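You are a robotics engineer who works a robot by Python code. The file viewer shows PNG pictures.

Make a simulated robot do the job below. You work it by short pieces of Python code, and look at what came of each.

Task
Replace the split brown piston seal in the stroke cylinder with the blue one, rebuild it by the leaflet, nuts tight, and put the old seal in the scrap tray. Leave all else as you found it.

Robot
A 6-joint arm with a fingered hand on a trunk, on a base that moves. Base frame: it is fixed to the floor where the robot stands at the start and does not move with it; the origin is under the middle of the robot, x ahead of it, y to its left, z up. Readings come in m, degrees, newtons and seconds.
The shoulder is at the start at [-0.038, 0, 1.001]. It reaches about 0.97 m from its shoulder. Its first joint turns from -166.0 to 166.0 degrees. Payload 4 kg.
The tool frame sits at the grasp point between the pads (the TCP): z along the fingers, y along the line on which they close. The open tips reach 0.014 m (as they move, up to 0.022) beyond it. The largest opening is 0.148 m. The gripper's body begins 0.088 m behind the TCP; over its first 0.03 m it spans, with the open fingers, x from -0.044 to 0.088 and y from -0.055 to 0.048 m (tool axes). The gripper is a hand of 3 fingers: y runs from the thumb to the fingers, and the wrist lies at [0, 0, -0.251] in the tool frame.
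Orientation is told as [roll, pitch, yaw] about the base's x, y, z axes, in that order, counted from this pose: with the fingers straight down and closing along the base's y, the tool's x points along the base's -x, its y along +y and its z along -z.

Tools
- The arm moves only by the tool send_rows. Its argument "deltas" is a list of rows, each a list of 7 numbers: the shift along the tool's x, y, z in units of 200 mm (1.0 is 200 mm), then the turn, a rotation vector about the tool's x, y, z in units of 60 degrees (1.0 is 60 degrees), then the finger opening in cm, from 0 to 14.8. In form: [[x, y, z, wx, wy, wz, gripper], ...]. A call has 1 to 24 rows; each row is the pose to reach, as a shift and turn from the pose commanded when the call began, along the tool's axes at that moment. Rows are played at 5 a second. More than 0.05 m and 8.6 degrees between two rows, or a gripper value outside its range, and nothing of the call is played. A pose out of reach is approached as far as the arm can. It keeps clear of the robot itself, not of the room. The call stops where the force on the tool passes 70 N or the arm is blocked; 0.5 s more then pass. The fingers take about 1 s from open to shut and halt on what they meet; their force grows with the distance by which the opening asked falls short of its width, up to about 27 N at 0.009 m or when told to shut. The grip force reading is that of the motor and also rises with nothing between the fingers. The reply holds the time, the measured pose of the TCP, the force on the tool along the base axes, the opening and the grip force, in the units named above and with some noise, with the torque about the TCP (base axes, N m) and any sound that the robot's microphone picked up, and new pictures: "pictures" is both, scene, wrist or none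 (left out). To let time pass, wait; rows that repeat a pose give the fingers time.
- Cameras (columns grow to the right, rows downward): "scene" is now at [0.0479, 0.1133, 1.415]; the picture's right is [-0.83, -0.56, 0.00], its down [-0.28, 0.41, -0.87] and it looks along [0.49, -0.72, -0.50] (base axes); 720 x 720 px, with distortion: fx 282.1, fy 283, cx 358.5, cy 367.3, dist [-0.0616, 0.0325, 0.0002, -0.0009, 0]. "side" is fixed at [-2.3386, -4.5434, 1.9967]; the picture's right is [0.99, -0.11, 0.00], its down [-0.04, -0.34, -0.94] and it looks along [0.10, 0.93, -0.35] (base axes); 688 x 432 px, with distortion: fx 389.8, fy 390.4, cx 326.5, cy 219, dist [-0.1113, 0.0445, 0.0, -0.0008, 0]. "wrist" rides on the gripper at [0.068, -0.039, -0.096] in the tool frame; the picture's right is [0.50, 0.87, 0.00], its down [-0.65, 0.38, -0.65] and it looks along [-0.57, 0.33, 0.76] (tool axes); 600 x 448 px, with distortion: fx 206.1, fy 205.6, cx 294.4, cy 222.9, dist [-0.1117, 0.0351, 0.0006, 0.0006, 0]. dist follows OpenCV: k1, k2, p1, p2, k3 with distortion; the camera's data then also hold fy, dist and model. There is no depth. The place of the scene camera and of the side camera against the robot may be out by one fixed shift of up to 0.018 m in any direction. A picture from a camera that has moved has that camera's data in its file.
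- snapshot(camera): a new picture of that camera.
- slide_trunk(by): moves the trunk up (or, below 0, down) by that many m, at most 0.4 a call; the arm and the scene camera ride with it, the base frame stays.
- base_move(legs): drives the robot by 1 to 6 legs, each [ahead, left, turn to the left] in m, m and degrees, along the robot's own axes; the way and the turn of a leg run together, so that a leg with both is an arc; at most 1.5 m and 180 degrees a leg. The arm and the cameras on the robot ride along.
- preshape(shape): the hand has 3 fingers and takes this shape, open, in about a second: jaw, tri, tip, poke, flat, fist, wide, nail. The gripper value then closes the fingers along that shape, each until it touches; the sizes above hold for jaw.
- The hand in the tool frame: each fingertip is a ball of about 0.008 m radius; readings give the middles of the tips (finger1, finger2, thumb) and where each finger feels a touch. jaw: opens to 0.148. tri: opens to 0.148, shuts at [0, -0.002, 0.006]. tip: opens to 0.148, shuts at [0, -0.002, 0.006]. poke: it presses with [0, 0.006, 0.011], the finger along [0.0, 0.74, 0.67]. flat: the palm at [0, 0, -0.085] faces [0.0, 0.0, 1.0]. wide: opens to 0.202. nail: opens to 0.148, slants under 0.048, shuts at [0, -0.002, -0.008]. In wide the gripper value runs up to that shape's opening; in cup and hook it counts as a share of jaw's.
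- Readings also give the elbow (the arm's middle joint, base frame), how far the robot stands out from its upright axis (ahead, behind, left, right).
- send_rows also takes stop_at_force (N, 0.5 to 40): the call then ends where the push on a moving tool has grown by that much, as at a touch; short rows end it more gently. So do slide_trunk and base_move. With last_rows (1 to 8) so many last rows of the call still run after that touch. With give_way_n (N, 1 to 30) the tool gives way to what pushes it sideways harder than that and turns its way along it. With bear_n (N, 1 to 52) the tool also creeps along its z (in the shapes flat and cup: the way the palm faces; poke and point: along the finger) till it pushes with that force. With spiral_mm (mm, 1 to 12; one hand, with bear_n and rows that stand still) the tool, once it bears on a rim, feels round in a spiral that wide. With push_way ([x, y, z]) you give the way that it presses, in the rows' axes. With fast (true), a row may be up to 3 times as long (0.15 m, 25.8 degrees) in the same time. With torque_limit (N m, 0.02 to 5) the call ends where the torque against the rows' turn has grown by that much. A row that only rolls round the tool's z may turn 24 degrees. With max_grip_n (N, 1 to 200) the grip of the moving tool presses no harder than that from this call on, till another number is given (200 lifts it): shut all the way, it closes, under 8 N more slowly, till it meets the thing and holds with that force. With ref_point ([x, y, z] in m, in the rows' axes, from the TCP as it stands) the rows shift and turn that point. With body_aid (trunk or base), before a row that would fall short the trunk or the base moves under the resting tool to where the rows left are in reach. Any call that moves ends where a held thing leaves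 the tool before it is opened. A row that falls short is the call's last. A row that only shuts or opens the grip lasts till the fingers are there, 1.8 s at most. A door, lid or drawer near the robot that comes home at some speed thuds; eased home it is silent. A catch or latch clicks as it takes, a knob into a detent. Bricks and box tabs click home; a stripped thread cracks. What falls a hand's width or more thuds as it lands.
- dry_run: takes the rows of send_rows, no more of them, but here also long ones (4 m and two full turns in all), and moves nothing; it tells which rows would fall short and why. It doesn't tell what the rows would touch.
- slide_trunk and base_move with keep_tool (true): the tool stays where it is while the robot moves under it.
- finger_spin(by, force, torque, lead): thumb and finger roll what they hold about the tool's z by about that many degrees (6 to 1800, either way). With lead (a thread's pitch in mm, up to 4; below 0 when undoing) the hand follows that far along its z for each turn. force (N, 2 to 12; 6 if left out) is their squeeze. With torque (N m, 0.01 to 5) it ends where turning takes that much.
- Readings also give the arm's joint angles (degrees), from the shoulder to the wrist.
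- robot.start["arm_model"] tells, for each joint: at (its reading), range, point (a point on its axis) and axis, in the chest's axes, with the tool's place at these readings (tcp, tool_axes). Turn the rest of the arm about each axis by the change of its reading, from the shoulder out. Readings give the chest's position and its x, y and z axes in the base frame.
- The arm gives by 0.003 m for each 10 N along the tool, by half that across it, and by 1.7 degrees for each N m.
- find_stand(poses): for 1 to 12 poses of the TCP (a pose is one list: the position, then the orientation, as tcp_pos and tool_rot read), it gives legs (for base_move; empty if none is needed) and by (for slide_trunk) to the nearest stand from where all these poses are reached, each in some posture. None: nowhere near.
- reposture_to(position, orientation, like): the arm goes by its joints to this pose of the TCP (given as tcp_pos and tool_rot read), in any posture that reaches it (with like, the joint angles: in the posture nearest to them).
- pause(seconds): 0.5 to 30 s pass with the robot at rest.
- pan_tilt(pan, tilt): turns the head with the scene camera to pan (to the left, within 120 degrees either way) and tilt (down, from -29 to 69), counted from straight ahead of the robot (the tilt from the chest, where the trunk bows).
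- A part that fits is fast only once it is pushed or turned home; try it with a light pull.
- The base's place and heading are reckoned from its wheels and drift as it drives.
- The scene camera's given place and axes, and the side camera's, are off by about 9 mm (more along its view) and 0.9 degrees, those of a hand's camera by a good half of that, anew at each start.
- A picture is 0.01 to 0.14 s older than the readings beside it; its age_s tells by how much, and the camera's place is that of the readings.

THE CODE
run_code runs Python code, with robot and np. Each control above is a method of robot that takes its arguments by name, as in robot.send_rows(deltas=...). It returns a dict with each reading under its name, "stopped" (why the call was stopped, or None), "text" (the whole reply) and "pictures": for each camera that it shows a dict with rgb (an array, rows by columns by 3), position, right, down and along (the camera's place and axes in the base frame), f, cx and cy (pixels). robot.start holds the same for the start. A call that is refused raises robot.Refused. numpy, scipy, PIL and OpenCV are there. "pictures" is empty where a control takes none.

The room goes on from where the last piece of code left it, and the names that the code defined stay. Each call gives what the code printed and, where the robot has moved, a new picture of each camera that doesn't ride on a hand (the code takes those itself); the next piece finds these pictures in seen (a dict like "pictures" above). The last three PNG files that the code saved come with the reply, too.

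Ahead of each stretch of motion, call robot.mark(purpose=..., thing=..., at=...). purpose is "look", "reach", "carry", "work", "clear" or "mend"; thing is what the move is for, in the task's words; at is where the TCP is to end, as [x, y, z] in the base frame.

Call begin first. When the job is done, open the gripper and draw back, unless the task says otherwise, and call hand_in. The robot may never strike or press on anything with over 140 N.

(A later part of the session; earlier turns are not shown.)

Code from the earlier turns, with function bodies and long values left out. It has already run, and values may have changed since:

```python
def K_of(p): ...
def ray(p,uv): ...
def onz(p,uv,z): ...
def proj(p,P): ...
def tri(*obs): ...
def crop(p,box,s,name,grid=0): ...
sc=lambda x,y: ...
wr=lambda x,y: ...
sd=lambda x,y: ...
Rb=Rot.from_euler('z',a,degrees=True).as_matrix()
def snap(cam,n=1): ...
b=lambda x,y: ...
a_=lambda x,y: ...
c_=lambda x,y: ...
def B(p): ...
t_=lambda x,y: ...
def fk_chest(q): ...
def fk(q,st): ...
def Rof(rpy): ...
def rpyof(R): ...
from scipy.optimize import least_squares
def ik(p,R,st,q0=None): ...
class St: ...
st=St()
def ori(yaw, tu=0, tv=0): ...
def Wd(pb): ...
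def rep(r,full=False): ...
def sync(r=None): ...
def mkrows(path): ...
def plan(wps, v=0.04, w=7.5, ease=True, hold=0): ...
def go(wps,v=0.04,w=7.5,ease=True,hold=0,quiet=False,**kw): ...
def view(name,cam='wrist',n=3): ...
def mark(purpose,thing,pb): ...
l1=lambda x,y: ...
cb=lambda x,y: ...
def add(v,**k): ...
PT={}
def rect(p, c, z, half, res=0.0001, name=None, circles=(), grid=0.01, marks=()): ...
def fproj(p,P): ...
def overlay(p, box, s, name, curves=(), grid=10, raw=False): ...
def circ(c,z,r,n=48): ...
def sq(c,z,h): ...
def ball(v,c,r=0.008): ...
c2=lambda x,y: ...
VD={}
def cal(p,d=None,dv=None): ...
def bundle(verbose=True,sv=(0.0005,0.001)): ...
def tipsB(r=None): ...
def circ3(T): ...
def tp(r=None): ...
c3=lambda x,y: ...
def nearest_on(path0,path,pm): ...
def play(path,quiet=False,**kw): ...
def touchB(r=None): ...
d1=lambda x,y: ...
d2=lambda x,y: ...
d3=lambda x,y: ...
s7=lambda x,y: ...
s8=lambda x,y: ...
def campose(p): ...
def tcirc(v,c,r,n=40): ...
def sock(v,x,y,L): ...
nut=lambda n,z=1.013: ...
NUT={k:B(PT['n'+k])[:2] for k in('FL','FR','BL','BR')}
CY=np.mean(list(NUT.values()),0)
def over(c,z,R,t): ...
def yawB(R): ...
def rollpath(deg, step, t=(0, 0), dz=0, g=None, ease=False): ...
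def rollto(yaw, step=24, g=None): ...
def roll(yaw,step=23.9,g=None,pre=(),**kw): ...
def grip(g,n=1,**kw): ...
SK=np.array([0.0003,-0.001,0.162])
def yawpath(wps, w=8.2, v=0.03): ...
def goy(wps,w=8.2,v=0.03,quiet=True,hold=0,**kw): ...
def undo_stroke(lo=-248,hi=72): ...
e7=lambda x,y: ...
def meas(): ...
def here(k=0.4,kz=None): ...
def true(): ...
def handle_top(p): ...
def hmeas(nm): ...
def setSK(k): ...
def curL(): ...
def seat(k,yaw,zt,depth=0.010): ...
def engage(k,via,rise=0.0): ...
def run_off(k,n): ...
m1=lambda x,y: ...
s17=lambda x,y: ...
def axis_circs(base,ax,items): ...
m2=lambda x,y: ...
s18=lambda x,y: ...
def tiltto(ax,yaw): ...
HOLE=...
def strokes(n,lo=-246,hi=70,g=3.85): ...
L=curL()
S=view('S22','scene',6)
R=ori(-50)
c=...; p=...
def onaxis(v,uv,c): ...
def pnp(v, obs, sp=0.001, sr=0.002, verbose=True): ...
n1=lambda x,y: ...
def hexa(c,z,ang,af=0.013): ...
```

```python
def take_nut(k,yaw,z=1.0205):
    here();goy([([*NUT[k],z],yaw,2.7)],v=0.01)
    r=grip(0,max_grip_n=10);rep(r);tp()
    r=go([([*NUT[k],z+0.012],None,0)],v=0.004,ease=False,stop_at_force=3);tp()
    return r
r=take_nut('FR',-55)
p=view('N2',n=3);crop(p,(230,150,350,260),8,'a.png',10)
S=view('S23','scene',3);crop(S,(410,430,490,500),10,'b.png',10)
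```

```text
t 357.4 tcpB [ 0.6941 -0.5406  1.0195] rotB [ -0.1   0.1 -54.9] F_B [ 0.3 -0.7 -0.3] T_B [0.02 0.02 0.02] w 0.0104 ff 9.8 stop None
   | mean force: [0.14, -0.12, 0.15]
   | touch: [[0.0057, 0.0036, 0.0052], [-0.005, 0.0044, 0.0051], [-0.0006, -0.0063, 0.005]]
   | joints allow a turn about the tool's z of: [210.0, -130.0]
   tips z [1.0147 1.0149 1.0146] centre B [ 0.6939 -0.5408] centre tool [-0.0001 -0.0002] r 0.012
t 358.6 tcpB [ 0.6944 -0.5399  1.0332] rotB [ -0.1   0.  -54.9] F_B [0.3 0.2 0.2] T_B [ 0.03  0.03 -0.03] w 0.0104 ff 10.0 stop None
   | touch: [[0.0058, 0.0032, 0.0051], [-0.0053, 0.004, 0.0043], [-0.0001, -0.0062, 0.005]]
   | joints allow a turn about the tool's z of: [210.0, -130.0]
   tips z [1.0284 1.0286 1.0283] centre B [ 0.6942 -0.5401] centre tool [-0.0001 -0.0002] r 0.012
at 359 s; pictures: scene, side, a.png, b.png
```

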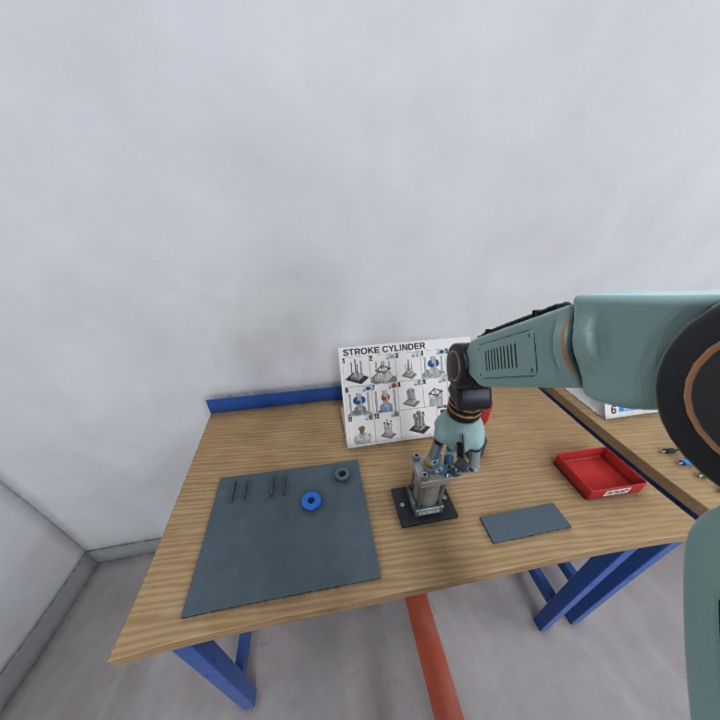

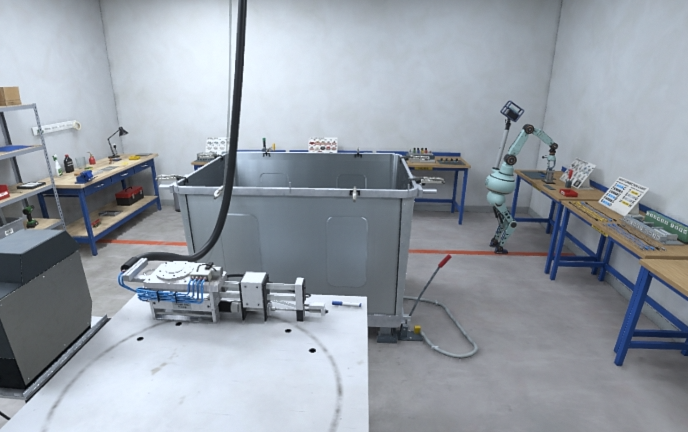

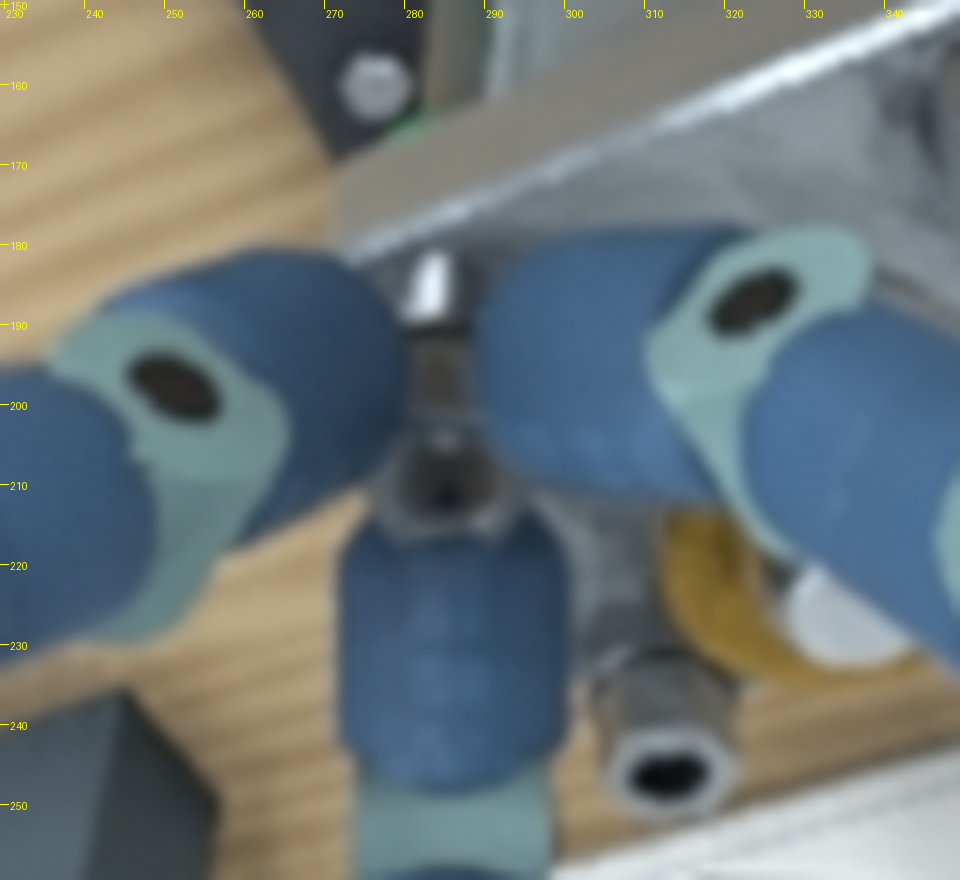

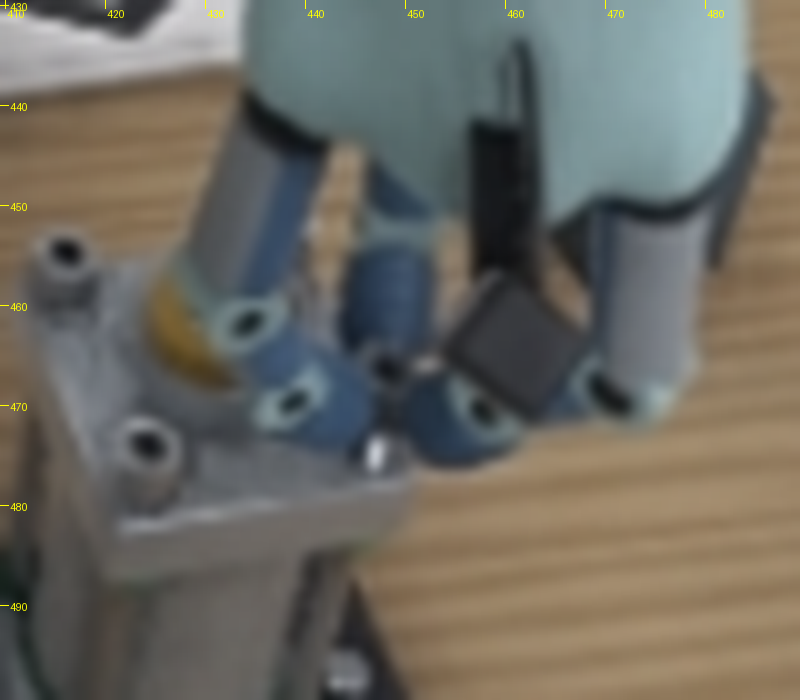

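```python
SPOT={'FR':np.array([0.63,-0.81]),'BR':np.array([0.63,-0.76]),'BL':np.array([0.63,-0.71]),'FL':np.array([0.63,-0.66])};PARK={}
def put_nut(k,via,yaw=-30,zc=0.8785):
    s=SPOT[k];mark('carry',k+' nut',[*s,zc])
    goy(via+[([s[0]+.004,s[1]+.012,0.93],yaw),([*s,zc+0.008],yaw)],v=0.04);here()
    r=go([([*s,zc-0.005],None,0)],v=0.003,ease=False,stop_at_force=2,quiet=True);rep(r)
    P,R=meas();PARK[k]=(B(P),yaw)
    mark('clear',k+' nut',[*s,0.93]);r=grip(2.6);print('touch',r.get('touch'),PARK[k]);return r
put_nut('FR',[([0.685,-0.56,1.048],-50),([0.645,-0.72,1.0],-38)])
p=view('N3',n=2);crop(p,(230,150,350,260),6,'a.png',10)
s=SPOT['FR'];mark('reach','front left nut',[*NUT['FL'],1.0205])
goy([([s[0],s[1],0.915],-30),([0.635,-0.68,1.03],-25),([0.675,-0.52,1.062],-18),([*NUT['FL'],1.045],-15,2.8)],v=0.045)
p=view('N4',n=3);_=rect('N4',CY,1.0185,0.045,0.00012,'b.png')
S=view('S24','scene',3);crop(S,(470,490,590,550),8,'c.png',10)
```

```text
t 362.4 tcpB [ 0.6291 -0.8091  0.8805] rotB [  0.1   0.2 -30.3] F_B [-0.5 -0.2  0. ] T_B [ 0.02 -0.06  0.01] w 0.0106 ff 9.7 stop stopped in row 4: the force on the tool changed by as much as was asked; the commanded pose now lies on the row's line, as far along as the tool got
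   | touch: [[0.0057, 0.0029, 0.005], [-0.0062, 0.0031, 0.0058], [-0.0006, -0.0059, 0.0045]]
   | joints allow a turn about the tool's z of: [280.0, -60.0]
   | stopped in row 4: the force on the tool changed by as much as was asked; the commanded pose now lies on the row's line, as far along as the tool got
touch None (array([ 0.6298, -0.81  ,  0.881 ]), -30)
at 366 s; pictures: scene, side, a.png, b.png, c.png
```

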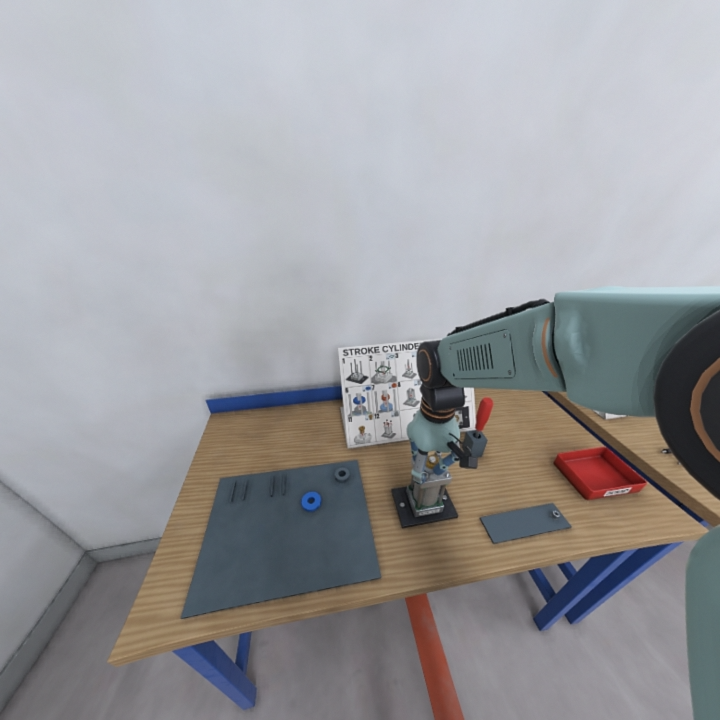

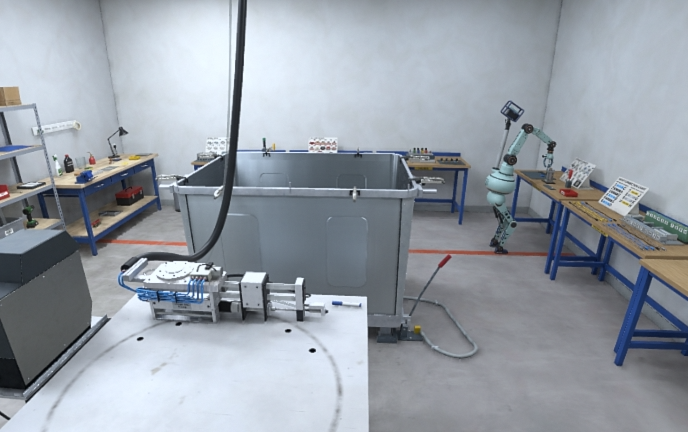

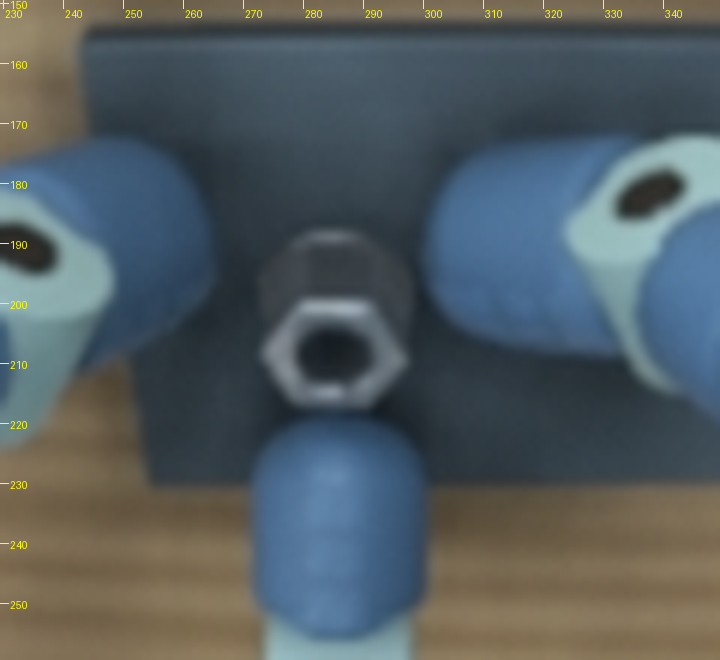

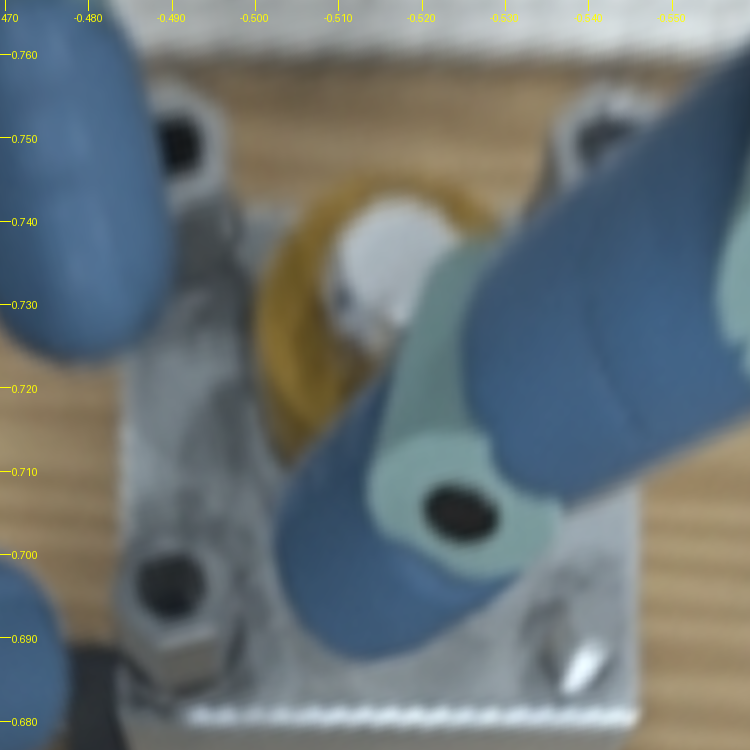

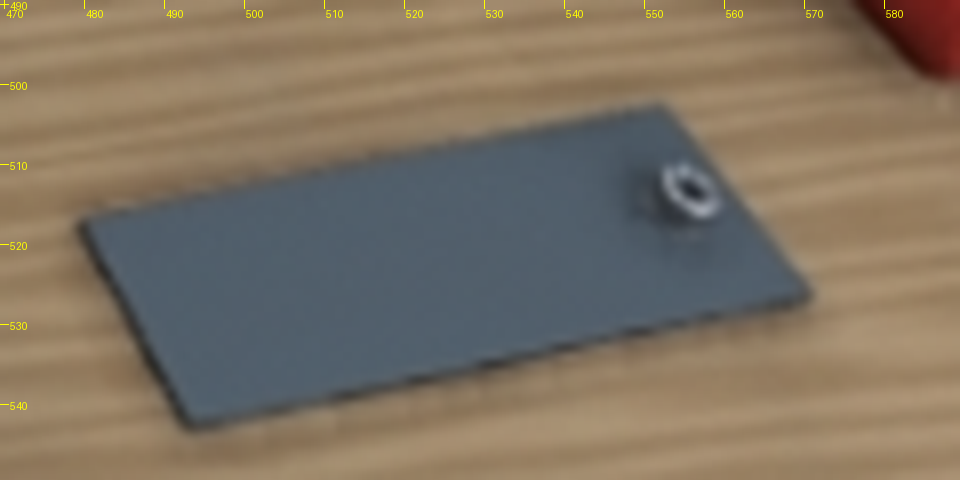

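```python
def held(r): return bool(r.get('touch')) and sum(t is not None for t in r['touch'])>=2 and not r['stopped']
r=take_nut('FL',-18)
assert held(r)
put_nut('FL',[([0.675,-0.50,1.055],-20),([0.64,-0.60,1.03],-26)])
s=SPOT['FL'];mark('reach','back left nut',[*NUT['BL'],1.0205])
goy([([s[0],s[1],0.92],-30),([0.65,-0.625,1.04],-15),([0.725,-0.52,1.072],8),([*NUT['BL'],1.045],15,2.8)],v=0.045)
p=view('N5',n=3);_=rect('N5',CY,1.0185,0.045,0.00012,'b.png')
r=take_nut('BL',15)
p=view('N6',n=2);crop(p,(230,150,350,260),6,'a.png',10)
```

```text
t 368.9 tcpB [ 0.6938 -0.488   1.0194] rotB [  0.1   0.3 -18.2] F_B [ 0.3 -1.3 -0.4] T_B [-0.03 -0.02 -0.02] w 0.0078 ff 6.7 stop None
   | mean force: [-0.17, -0.28, 0.02]
   | touch: [[0.0051, 0.0027, 0.0061], [-0.0075, 0.0046, 0.006], [0.0003, -0.0073, 0.0068]]
   | joints allow a turn about the tool's z of: [240.0, -100.0]
   tips z [1.0132 1.0136 1.0138] centre B [ 0.6947 -0.4885] centre tool [-0.001  -0.0002] r 0.0126
t 370.2 tcpB [ 0.6945 -0.4872  1.0334] rotB [  0.1   0.3 -18.2] F_B [-0.2 -0.2  0.9] T_B [ 0.01 -0.01  0.02] w 0.0083 ff 7.3 stop None
   | touch: [[0.0058, 0.0024, 0.0059], [-0.0066, 0.0045, 0.0063], [-0.0001, -0.0058, 0.0068]]
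   | joints allow a turn about the tool's z of: [240.0, -100.0]
   tips z [1.0272 1.0275 1.0273] centre B [ 0.6953 -0.487 ] centre tool [-0.0006  0.0004] r 0.012
t 373.8 tcpB [ 0.6288 -0.6594  0.8813] rotB [ -0.1   0.1 -29.9] F_B [0.  0.4 0.6] T_B [0.03 0.01 0.  ] w 0.009 ff 7.9 stop stopped in row 4: the force on the tool changed by as much as was asked; the commanded pose now lies on the row's line, as far along as the tool got
   | touch: [[0.005, 0.0042, 0.0055], [-0.0065, 0.0039, 0.0051], [-0.0001, -0.006, 0.0068]]
   | joints allow a turn about the tool's z of: [260.0, -80.0]
   | stopped in row 4: the force on the tool changed by as much as was asked; the commanded pose now lies on the row's line, as far along as the tool got
touch None (array([ 0.6301, -0.6597,  0.8816]), -30)
t 380.1 tcpB [ 0.7467 -0.487   1.0191] rotB [ 0.1 -0.1 14.9] F_B [-0.4 -0.2  0.5] T_B [ 0.03 -0.03 -0.05] w 0.0108 ff 9.1 stop None
   | mean force: [0.14, -0.16, 0.06]
   | touch: [[0.0059, 0.0027, 0.005], [-0.0046, 0.0037, 0.006], [-0.0022, -0.0079, 0.0048]]
   | joints allow a turn about the tool's z of: [270.0, -70.0]
   tips z [1.0136 1.0134 1.0146] centre B [ 0.7473 -0.4876] centre tool [-0.0004 -0.0007] r 0.0127
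t 381.1 tcpB [ 0.7471 -0.4868  1.02  ] rotB [ 0.  0. 15.] F_B [1.  0.1 0. ] T_B [ 0.02 -0.03  0.02] w 0.0109 ff 9.5 stop stopped in row 2: the force on the tool changed by as much as was asked; the commanded pose now lies on the row's line, as far along as the tool got
   | touch: [[0.0075, 0.0021, 0.0056], [-0.0031, 0.0044, 0.0062], [-0.0001, -0.0067, 0.0049]]
   | joints allow a turn about the tool's z of: [270.0, -70.0]
   | stopped in row 2: the force on the tool changed by as much as was asked; the commanded pose now lies on the row's line, as far along as the tool got
   tips z [1.0149 1.0148 1.0155] centre B [ 0.7459 -0.488 ] centre tool [ 0.0015 -0.0008] r 0.0127
at 381 s; pictures: scene, side, b.png, a.png
```

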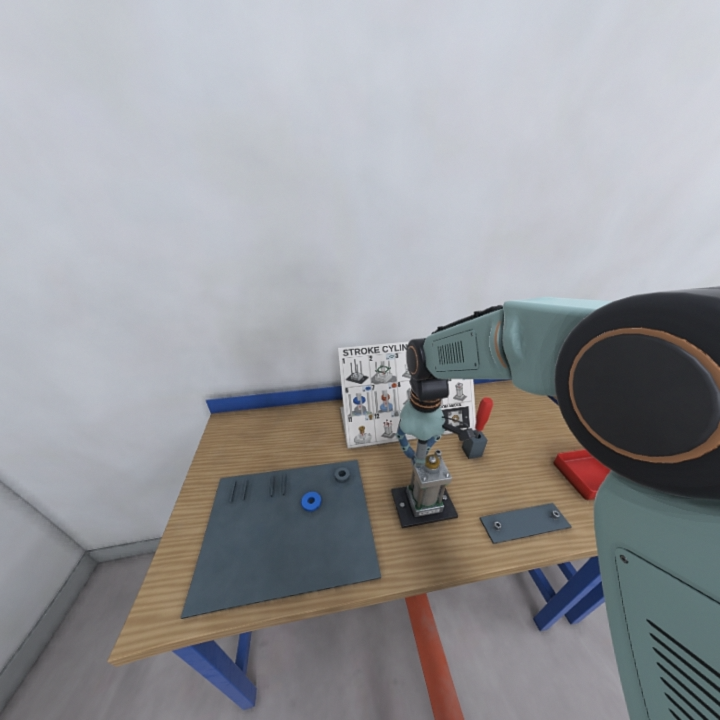

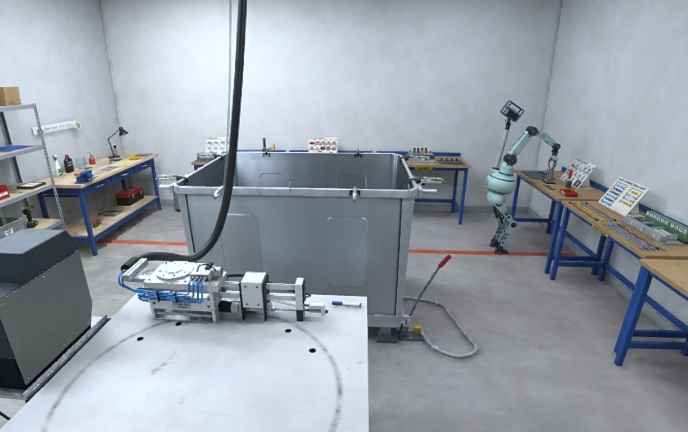

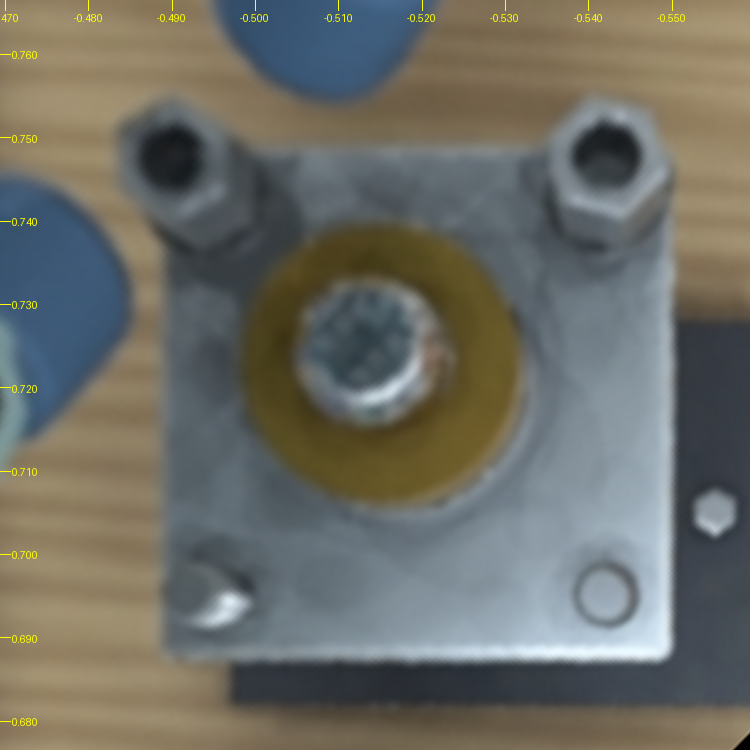

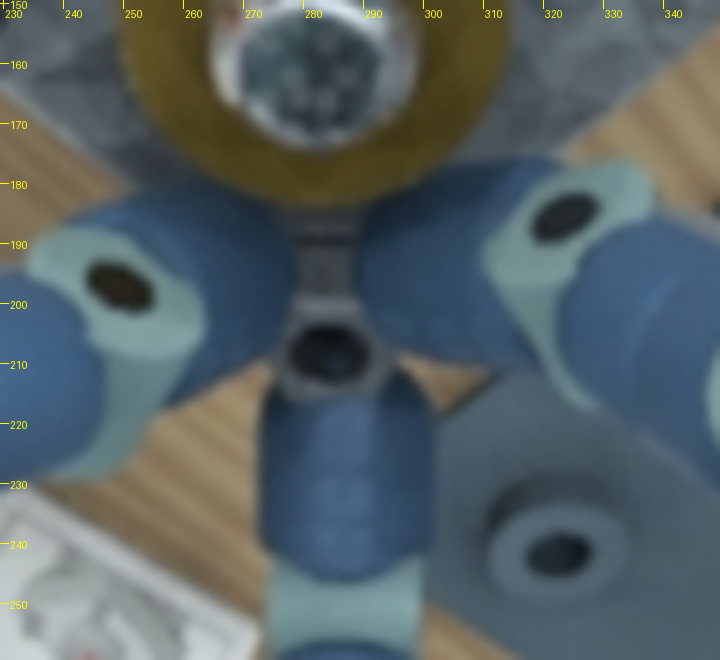

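```python
mark('work','back left nut',[*NUT['BL'],1.0205])
c=B(st.p);r=go([([*NUT['BL'],c[2]],ori(35),0)],w=7);st.yaw=35
r=go([([*NUT['BL'],1.033],None,0)],v=0.003,ease=False,stop_at_force=3);tp()
```

```text
t 382.2 tcpB [ 0.7471 -0.4869  1.0193] rotB [ 0.3 -0.1 35. ] F_B [0.5 0.6 0.1] T_B [-0.03 -0.02  0.02] w 0.0095 ff 7.0 stop None
   | touch: [[0.0075, 0.0021, 0.006], [-0.0041, 0.0037, 0.0061], [-0.0001, -0.0065, 0.0065]]
   | joints allow a turn about the tool's z of: [290.0, -50.0]
t 383.5 tcpB [ 0.7455 -0.4876  1.031 ] rotB [ 0.3 -0.1 34.9] F_B [ 0.1 -0.4 -0.3] T_B [-0.01  0.02 -0.02] w 0.0094 ff 7.5 stop None
   | touch: [[0.0066, 0.0018, 0.0061], [-0.0053, 0.0039, 0.006], [-0.0008, -0.0069, 0.0067]]
   | joints allow a turn about the tool's z of: [290.0, -50.0]
   tips z [1.0261 1.0247 1.0251] centre B [ 0.7449 -0.4886] centre tool [ 0.0011 -0.0005] r 0.0123
at 384 s; pictures: scene, side
```

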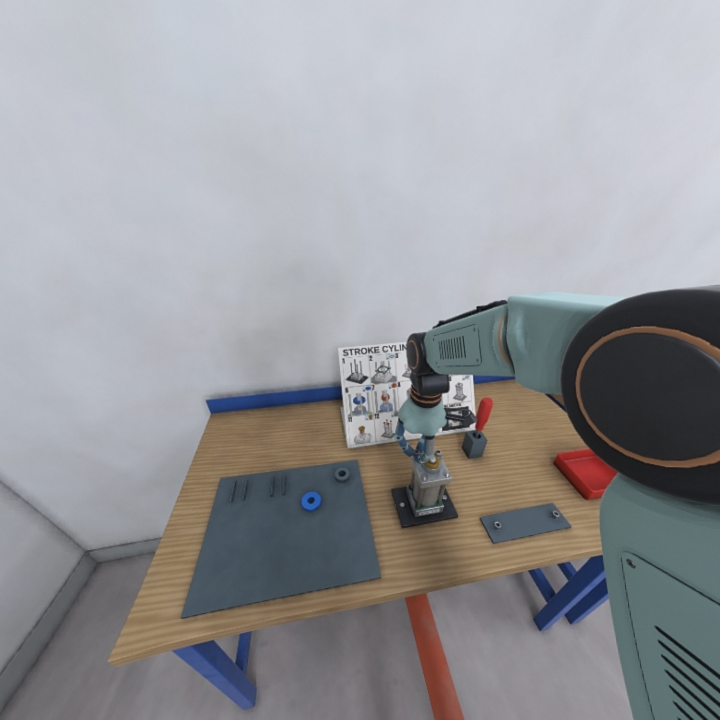

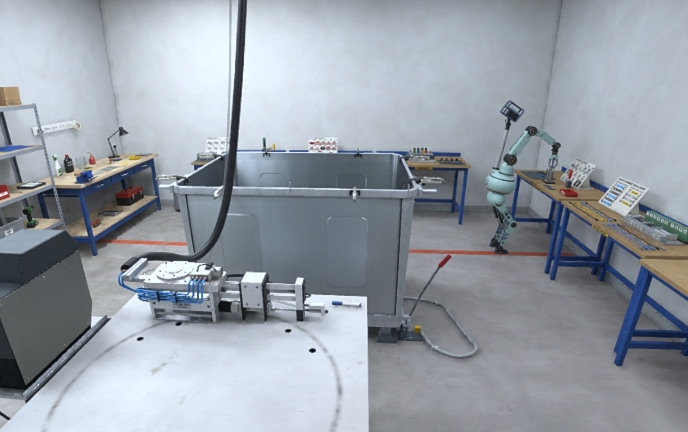

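```python
put_nut('BL',[([0.742,-0.492,1.06],35),([0.67,-0.60,1.055],32),([0.64,-0.68,0.99],30)],yaw=30,zc=0.881)
s=SPOT['BL'];mark('reach','back right nut',[*NUT['BR'],1.0205])
goy([([s[0],s[1],0.92],30),([0.67,-0.65,1.04],31),([0.735,-0.56,1.062],33),([*NUT['BR'],1.045],34,2.8)],v=0.045)
here();goy([([*NUT['BR'],1.0205],34,2.7)],v=0.01)
r=grip(0,max_grip_n=10);tp()
goy([([*NUT['BR'],1.0205],50)],w=8)
r=go([([*NUT['BR'],1.033],None,0)],v=0.004,ease=False,stop_at_force=3);tp()
if held(r):
    put_nut('BR',[([0.74,-0.55,1.055],48),([0.67,-0.66,1.03],38)],yaw=30,zc=0.881)
    s=SPOT['BR'];mark('reach','brass bush',[*CY,1.025])
    goy([([s[0],s[1],0.92],30),([0.665,-0.66,1.04],10),([*CY,1.068],-15,5.0)],v=0.045,hold=1);tp()
    p=view('B1',n=4);crop(p,(200,110,400,280),5.5,'a.png',10)
S=view('S25','scene',3);crop(S,(390,420,590,550),6,'c.png',10)
```

```text
t 387.6 tcpB [ 0.6288 -0.7095  0.8819] rotB [-0.1  0.  30. ] F_B [ 0.3 -0.6  1. ] T_B [-0.03 -0.02  0.01] w 0.0096 ff 10.1 stop stopped in row 4: the force on the tool changed by as much as was asked; the commanded pose now lies on the row's line, as far along as the tool got
   | touch: [[0.0065, 0.0022, 0.0053], [-0.0053, 0.0034, 0.006], [0.0, -0.0068, 0.0048]]
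   | joints allow a turn about the tool's z of: [320.0, -10.0]
   | stopped in row 4: the force on the tool changed by as much as was asked; the commanded pose now lies on the row's line, as far along as the tool got
touch None (array([ 0.6303, -0.71  ,  0.8827]), 30)
   tips z [1.0153 1.0145 1.0154] centre B [ 0.7451 -0.5393] centre tool [0.0003 0.0005] r 0.012
t 395.7 tcpB [ 0.7465 -0.5396  1.0334] rotB [ 0.   0.  49.9] F_B [-0.8 -0.2  0.1] T_B [ 0.02  0.01 -0.02] w 0.0101 ff 10.3 stop None
   | touch: [[0.0059, 0.003, 0.0046], [-0.0049, 0.0025, 0.0068], [-0.0014, -0.0068, 0.0048]]
   | joints allow a turn about the tool's z of: [310.0, -20.0]
   tips z [1.0289 1.0269 1.0281] centre B [ 0.7461 -0.5398] centre tool [0.0003 0.0002] r 0.0117
t 399.4 tcpB [ 0.6279 -0.7593  0.8809] rotB [ 0.1 -0.1 30.2] F_B [-0.   0.2  0.2] T_B [-0.02 -0.01  0.  ] w 0.0108 ff 10.0 stop stopped in row 4: the force on the tool changed by as much as was asked; the commanded pose now lies on the row's line, as far along as the tool got
   | touch: [[0.0058, 0.0022, 0.0045], [-0.0052, 0.0028, 0.0058], [0.0006, -0.0075, 0.0065]]
   | joints allow a turn about the tool's z of: [330.0, -10.0]
   | stopped in row 4: the force on the tool changed by as much as was asked; the commanded pose now lies on the row's line, as far along as the tool got
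touch None (array([ 0.6298, -0.7598,  0.8815]), 30)
   tips z [1.0621 1.0629 1.0625] centre B [ 0.7189 -0.5136] centre tool [0.0001 0.0002] r 0.0329
at 403 s; pictures: scene, side, a.png, c.png
```

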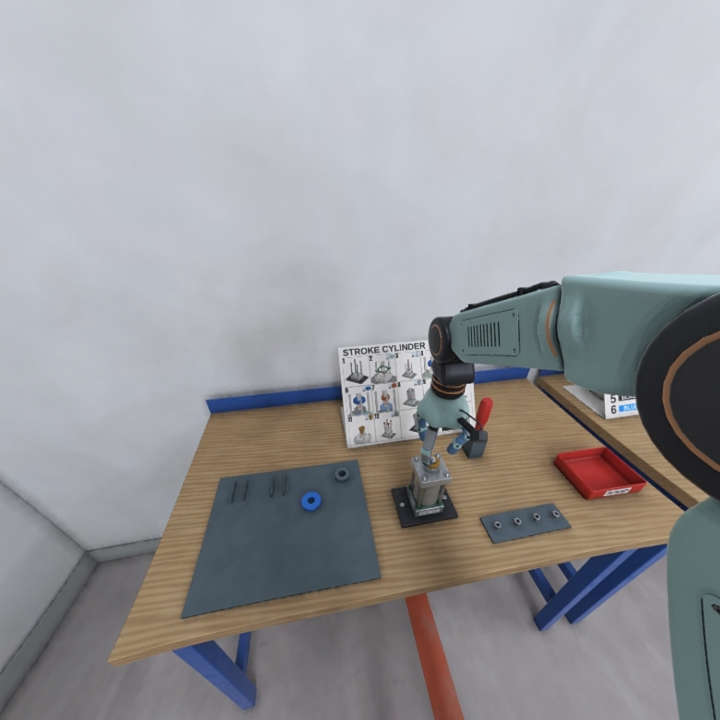

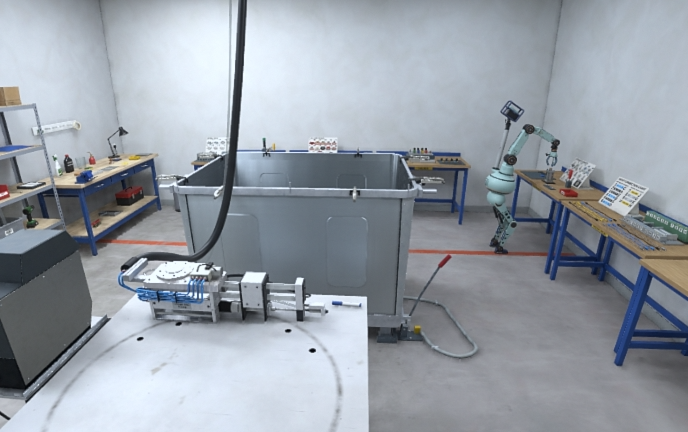

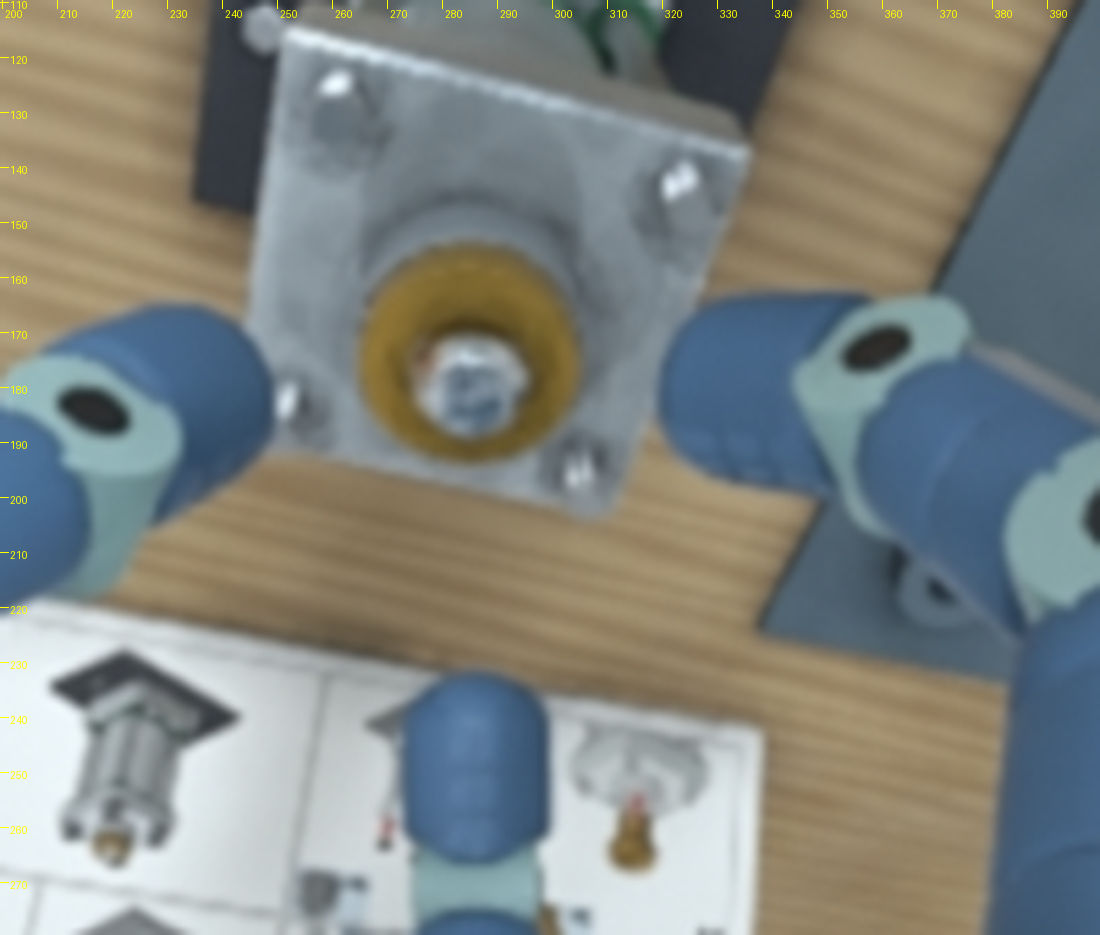

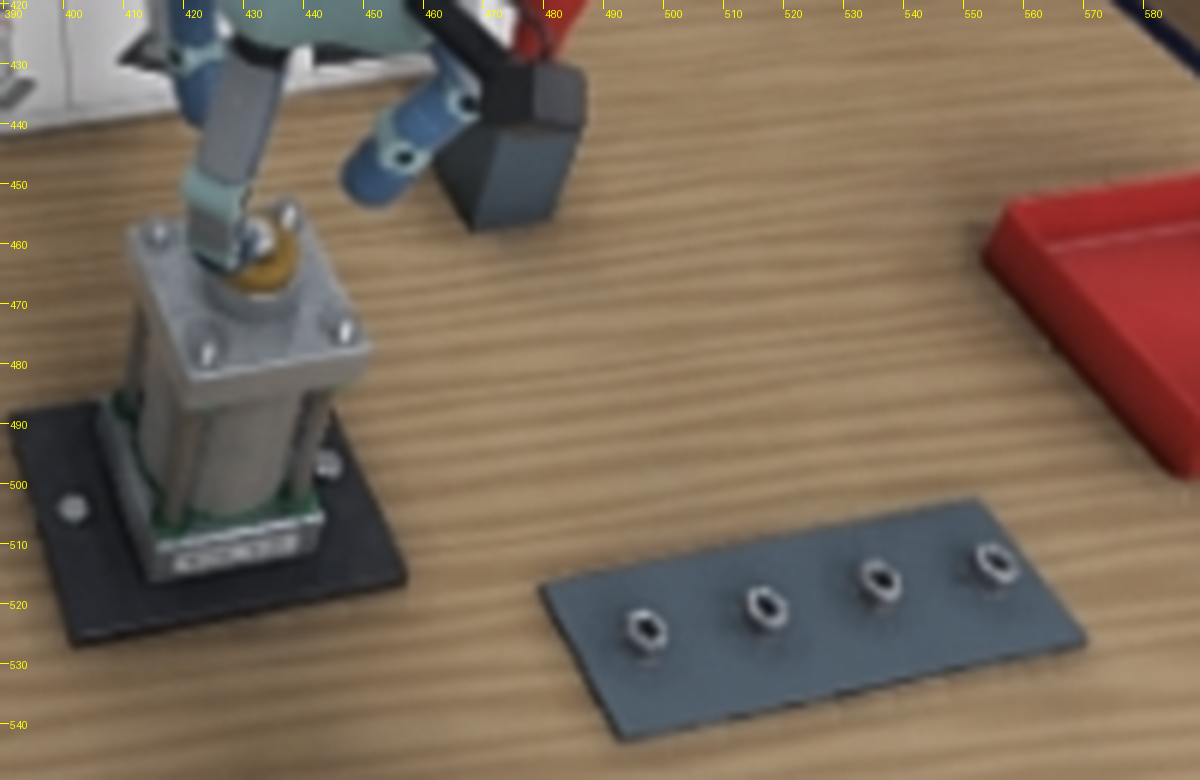

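```python
pnp('B1',[('boltR',n1(265,29)),('plBR',n1(193,200)),('matBR',n1(759,632)),('leafBL',n1(764,731))])
cs=[circ(CY,1.022,0.0162),circ(CY,1.016,0.0162),circ(CY,1.016,0.018),circ(CY,1.003,0.018),circ(CY,1.030,0.007)]
overlay('B1',(250,135,320,205),13,'a.png',cs,5)
c3_=c3;pnp('C3',[('nFL',c3(442,492)),('boltR',c3(80,128)),('boltL',c3(566,243)),('plFL',c3(697,40)),('matBR',c3(673,723))])
overlay('C6',(190,150,260,215),13,'b.png',cs,5)
overlay('S22',(415,445,450,480),24,'c.png',cs,5)
```

```text
B1 dv [ 0.5 -0.3  0.4] [0.01 0.01 0.04] res [[0.4, 0.3], [-0.2, -0.3], [-0.2, -0.3], [0.0, 0.2]]
C3 dv [ 0.6  0.4 -0.4] [-0.09 -0.09  0.  ] res [[0.2, -0.1], [-0.2, 0.0], [-0.1, 0.0], [0.1, 0.0], [-0.2, 0.3]]
at 403 s; pictures: a.png, b.png, c.png
```

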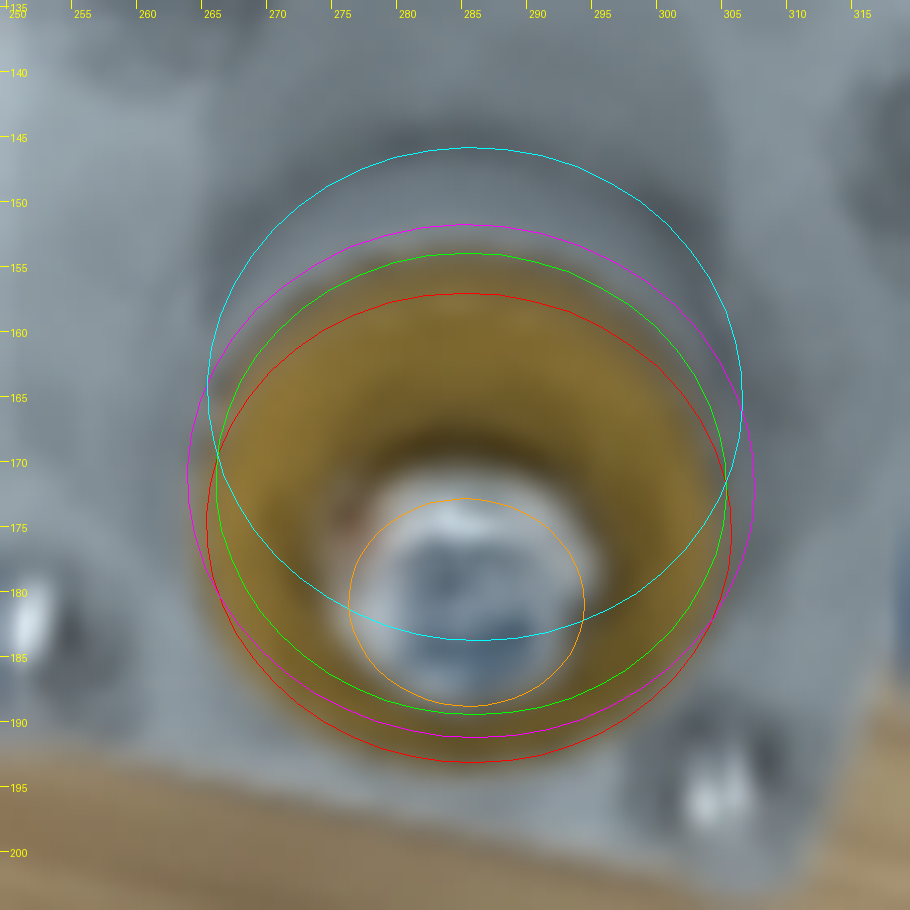

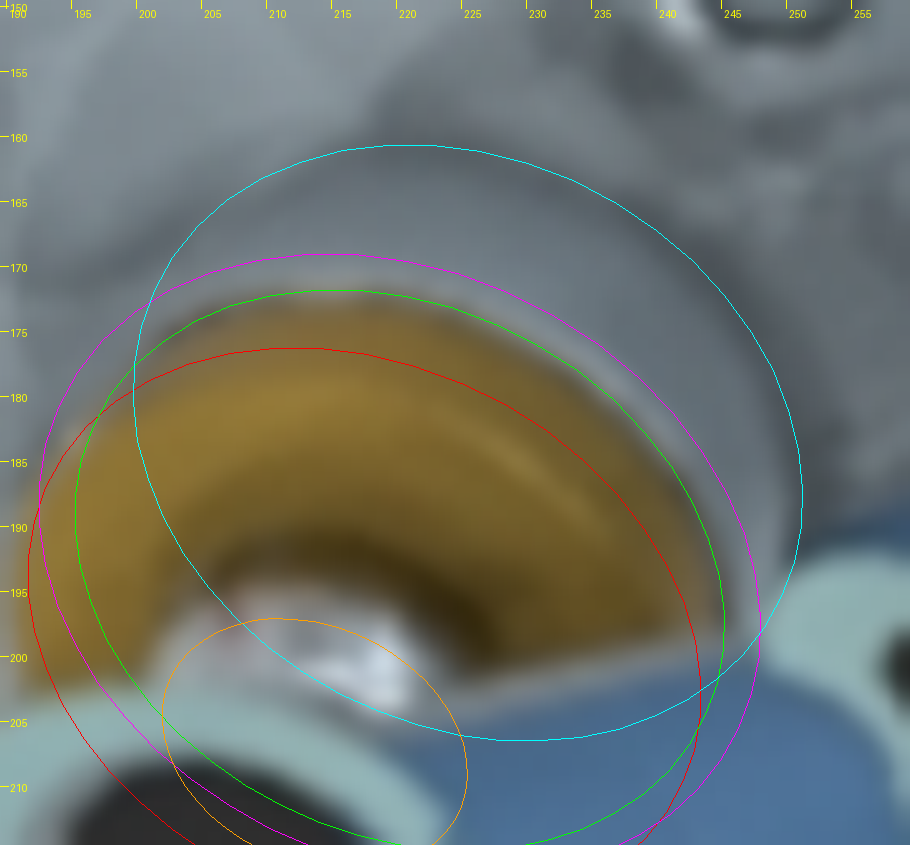

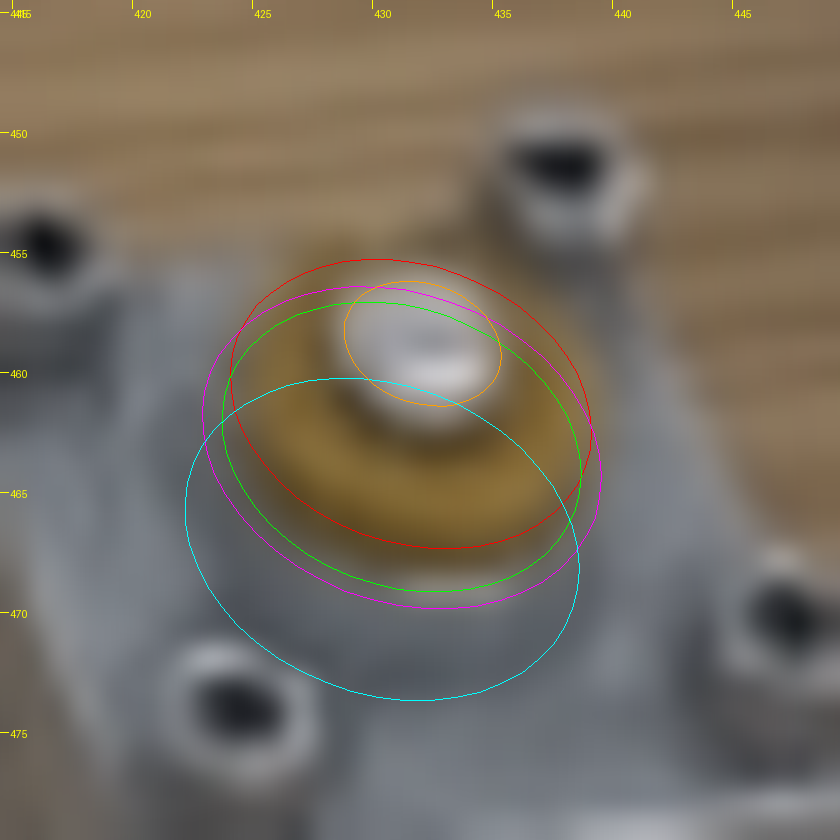

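```python
CB=CY+np.array([0,-0.0003])
here();goy([([*CB,1.0275],-15,4.4)],v=0.012)
r=grip(0,max_grip_n=12);rep(r);tp();true()
r=go([([*CB,1.040],None,0)],v=0.004,ease=False,stop_at_force=5);tp()
if held(r):
    r=go([([*CB,1.075],None,0)],v=0.012);tp()
p=view('B2',n=3);crop(p,(220,120,360,260),7,'a.png',10)
S=view('S26','scene',4);crop(S,(400,410,470,500),10,'b.png',10)
```

```text
t 405.9 tcpB [ 0.7228 -0.5143  1.0296] rotB [  0.2  -0.1 -15. ] F_B [ 0.3 -0.4  3.1] T_B [ 0.06  0.02 -0.03] w 0.0177 ff 12.3 stop None
   | mean force: [-0.01, -0.49, 2.39]
   | touch: [[0.0143, 0.0088, 0.0101], [-0.0123, 0.0075, 0.0089], [0.0005, -0.0143, 0.0064]]
   | joints allow a turn about the tool's z of: [250.0, -90.0]
   tips z [1.0228 1.0233 1.0234] centre B [ 0.721  -0.5132] centre tool [0.0021 0.0006] r 0.0182
   meas [ 0.7234 -0.5146  1.0301] [  0.22  -0.07 -15.  ] cmd [ 0.7215 -0.5146  1.0275]
t 407.4 tcpB [ 0.7218 -0.5142  1.0345] rotB [  0.2  -0.1 -15. ] F_B [ 0.6  0.1 -0.7] T_B [-0.01 -0.    0.02] w 0.0159 ff 12.1 stop stopped in row 4: the force on the tool changed by as much as was asked; the commanded pose now lies on the row's line, as far along as the tool got
   | touch: [[0.0149, 0.01, 0.0068], [-0.0113, 0.0063, 0.0054], [-0.0001, -0.0127, 0.0063]]
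   | joints allow a turn about the tool's z of: [250.0, -90.0]
   | stopped in row 4: the force on the tool changed by as much as was asked; the commanded pose now lies on the row's line, as far along as the tool got
   tips z [1.0278 1.0286 1.0283] centre B [ 0.7197 -0.5123] centre tool [0.0026 0.0013] r 0.0167
at 407 s; pictures: scene, side, a.png, b.png
```

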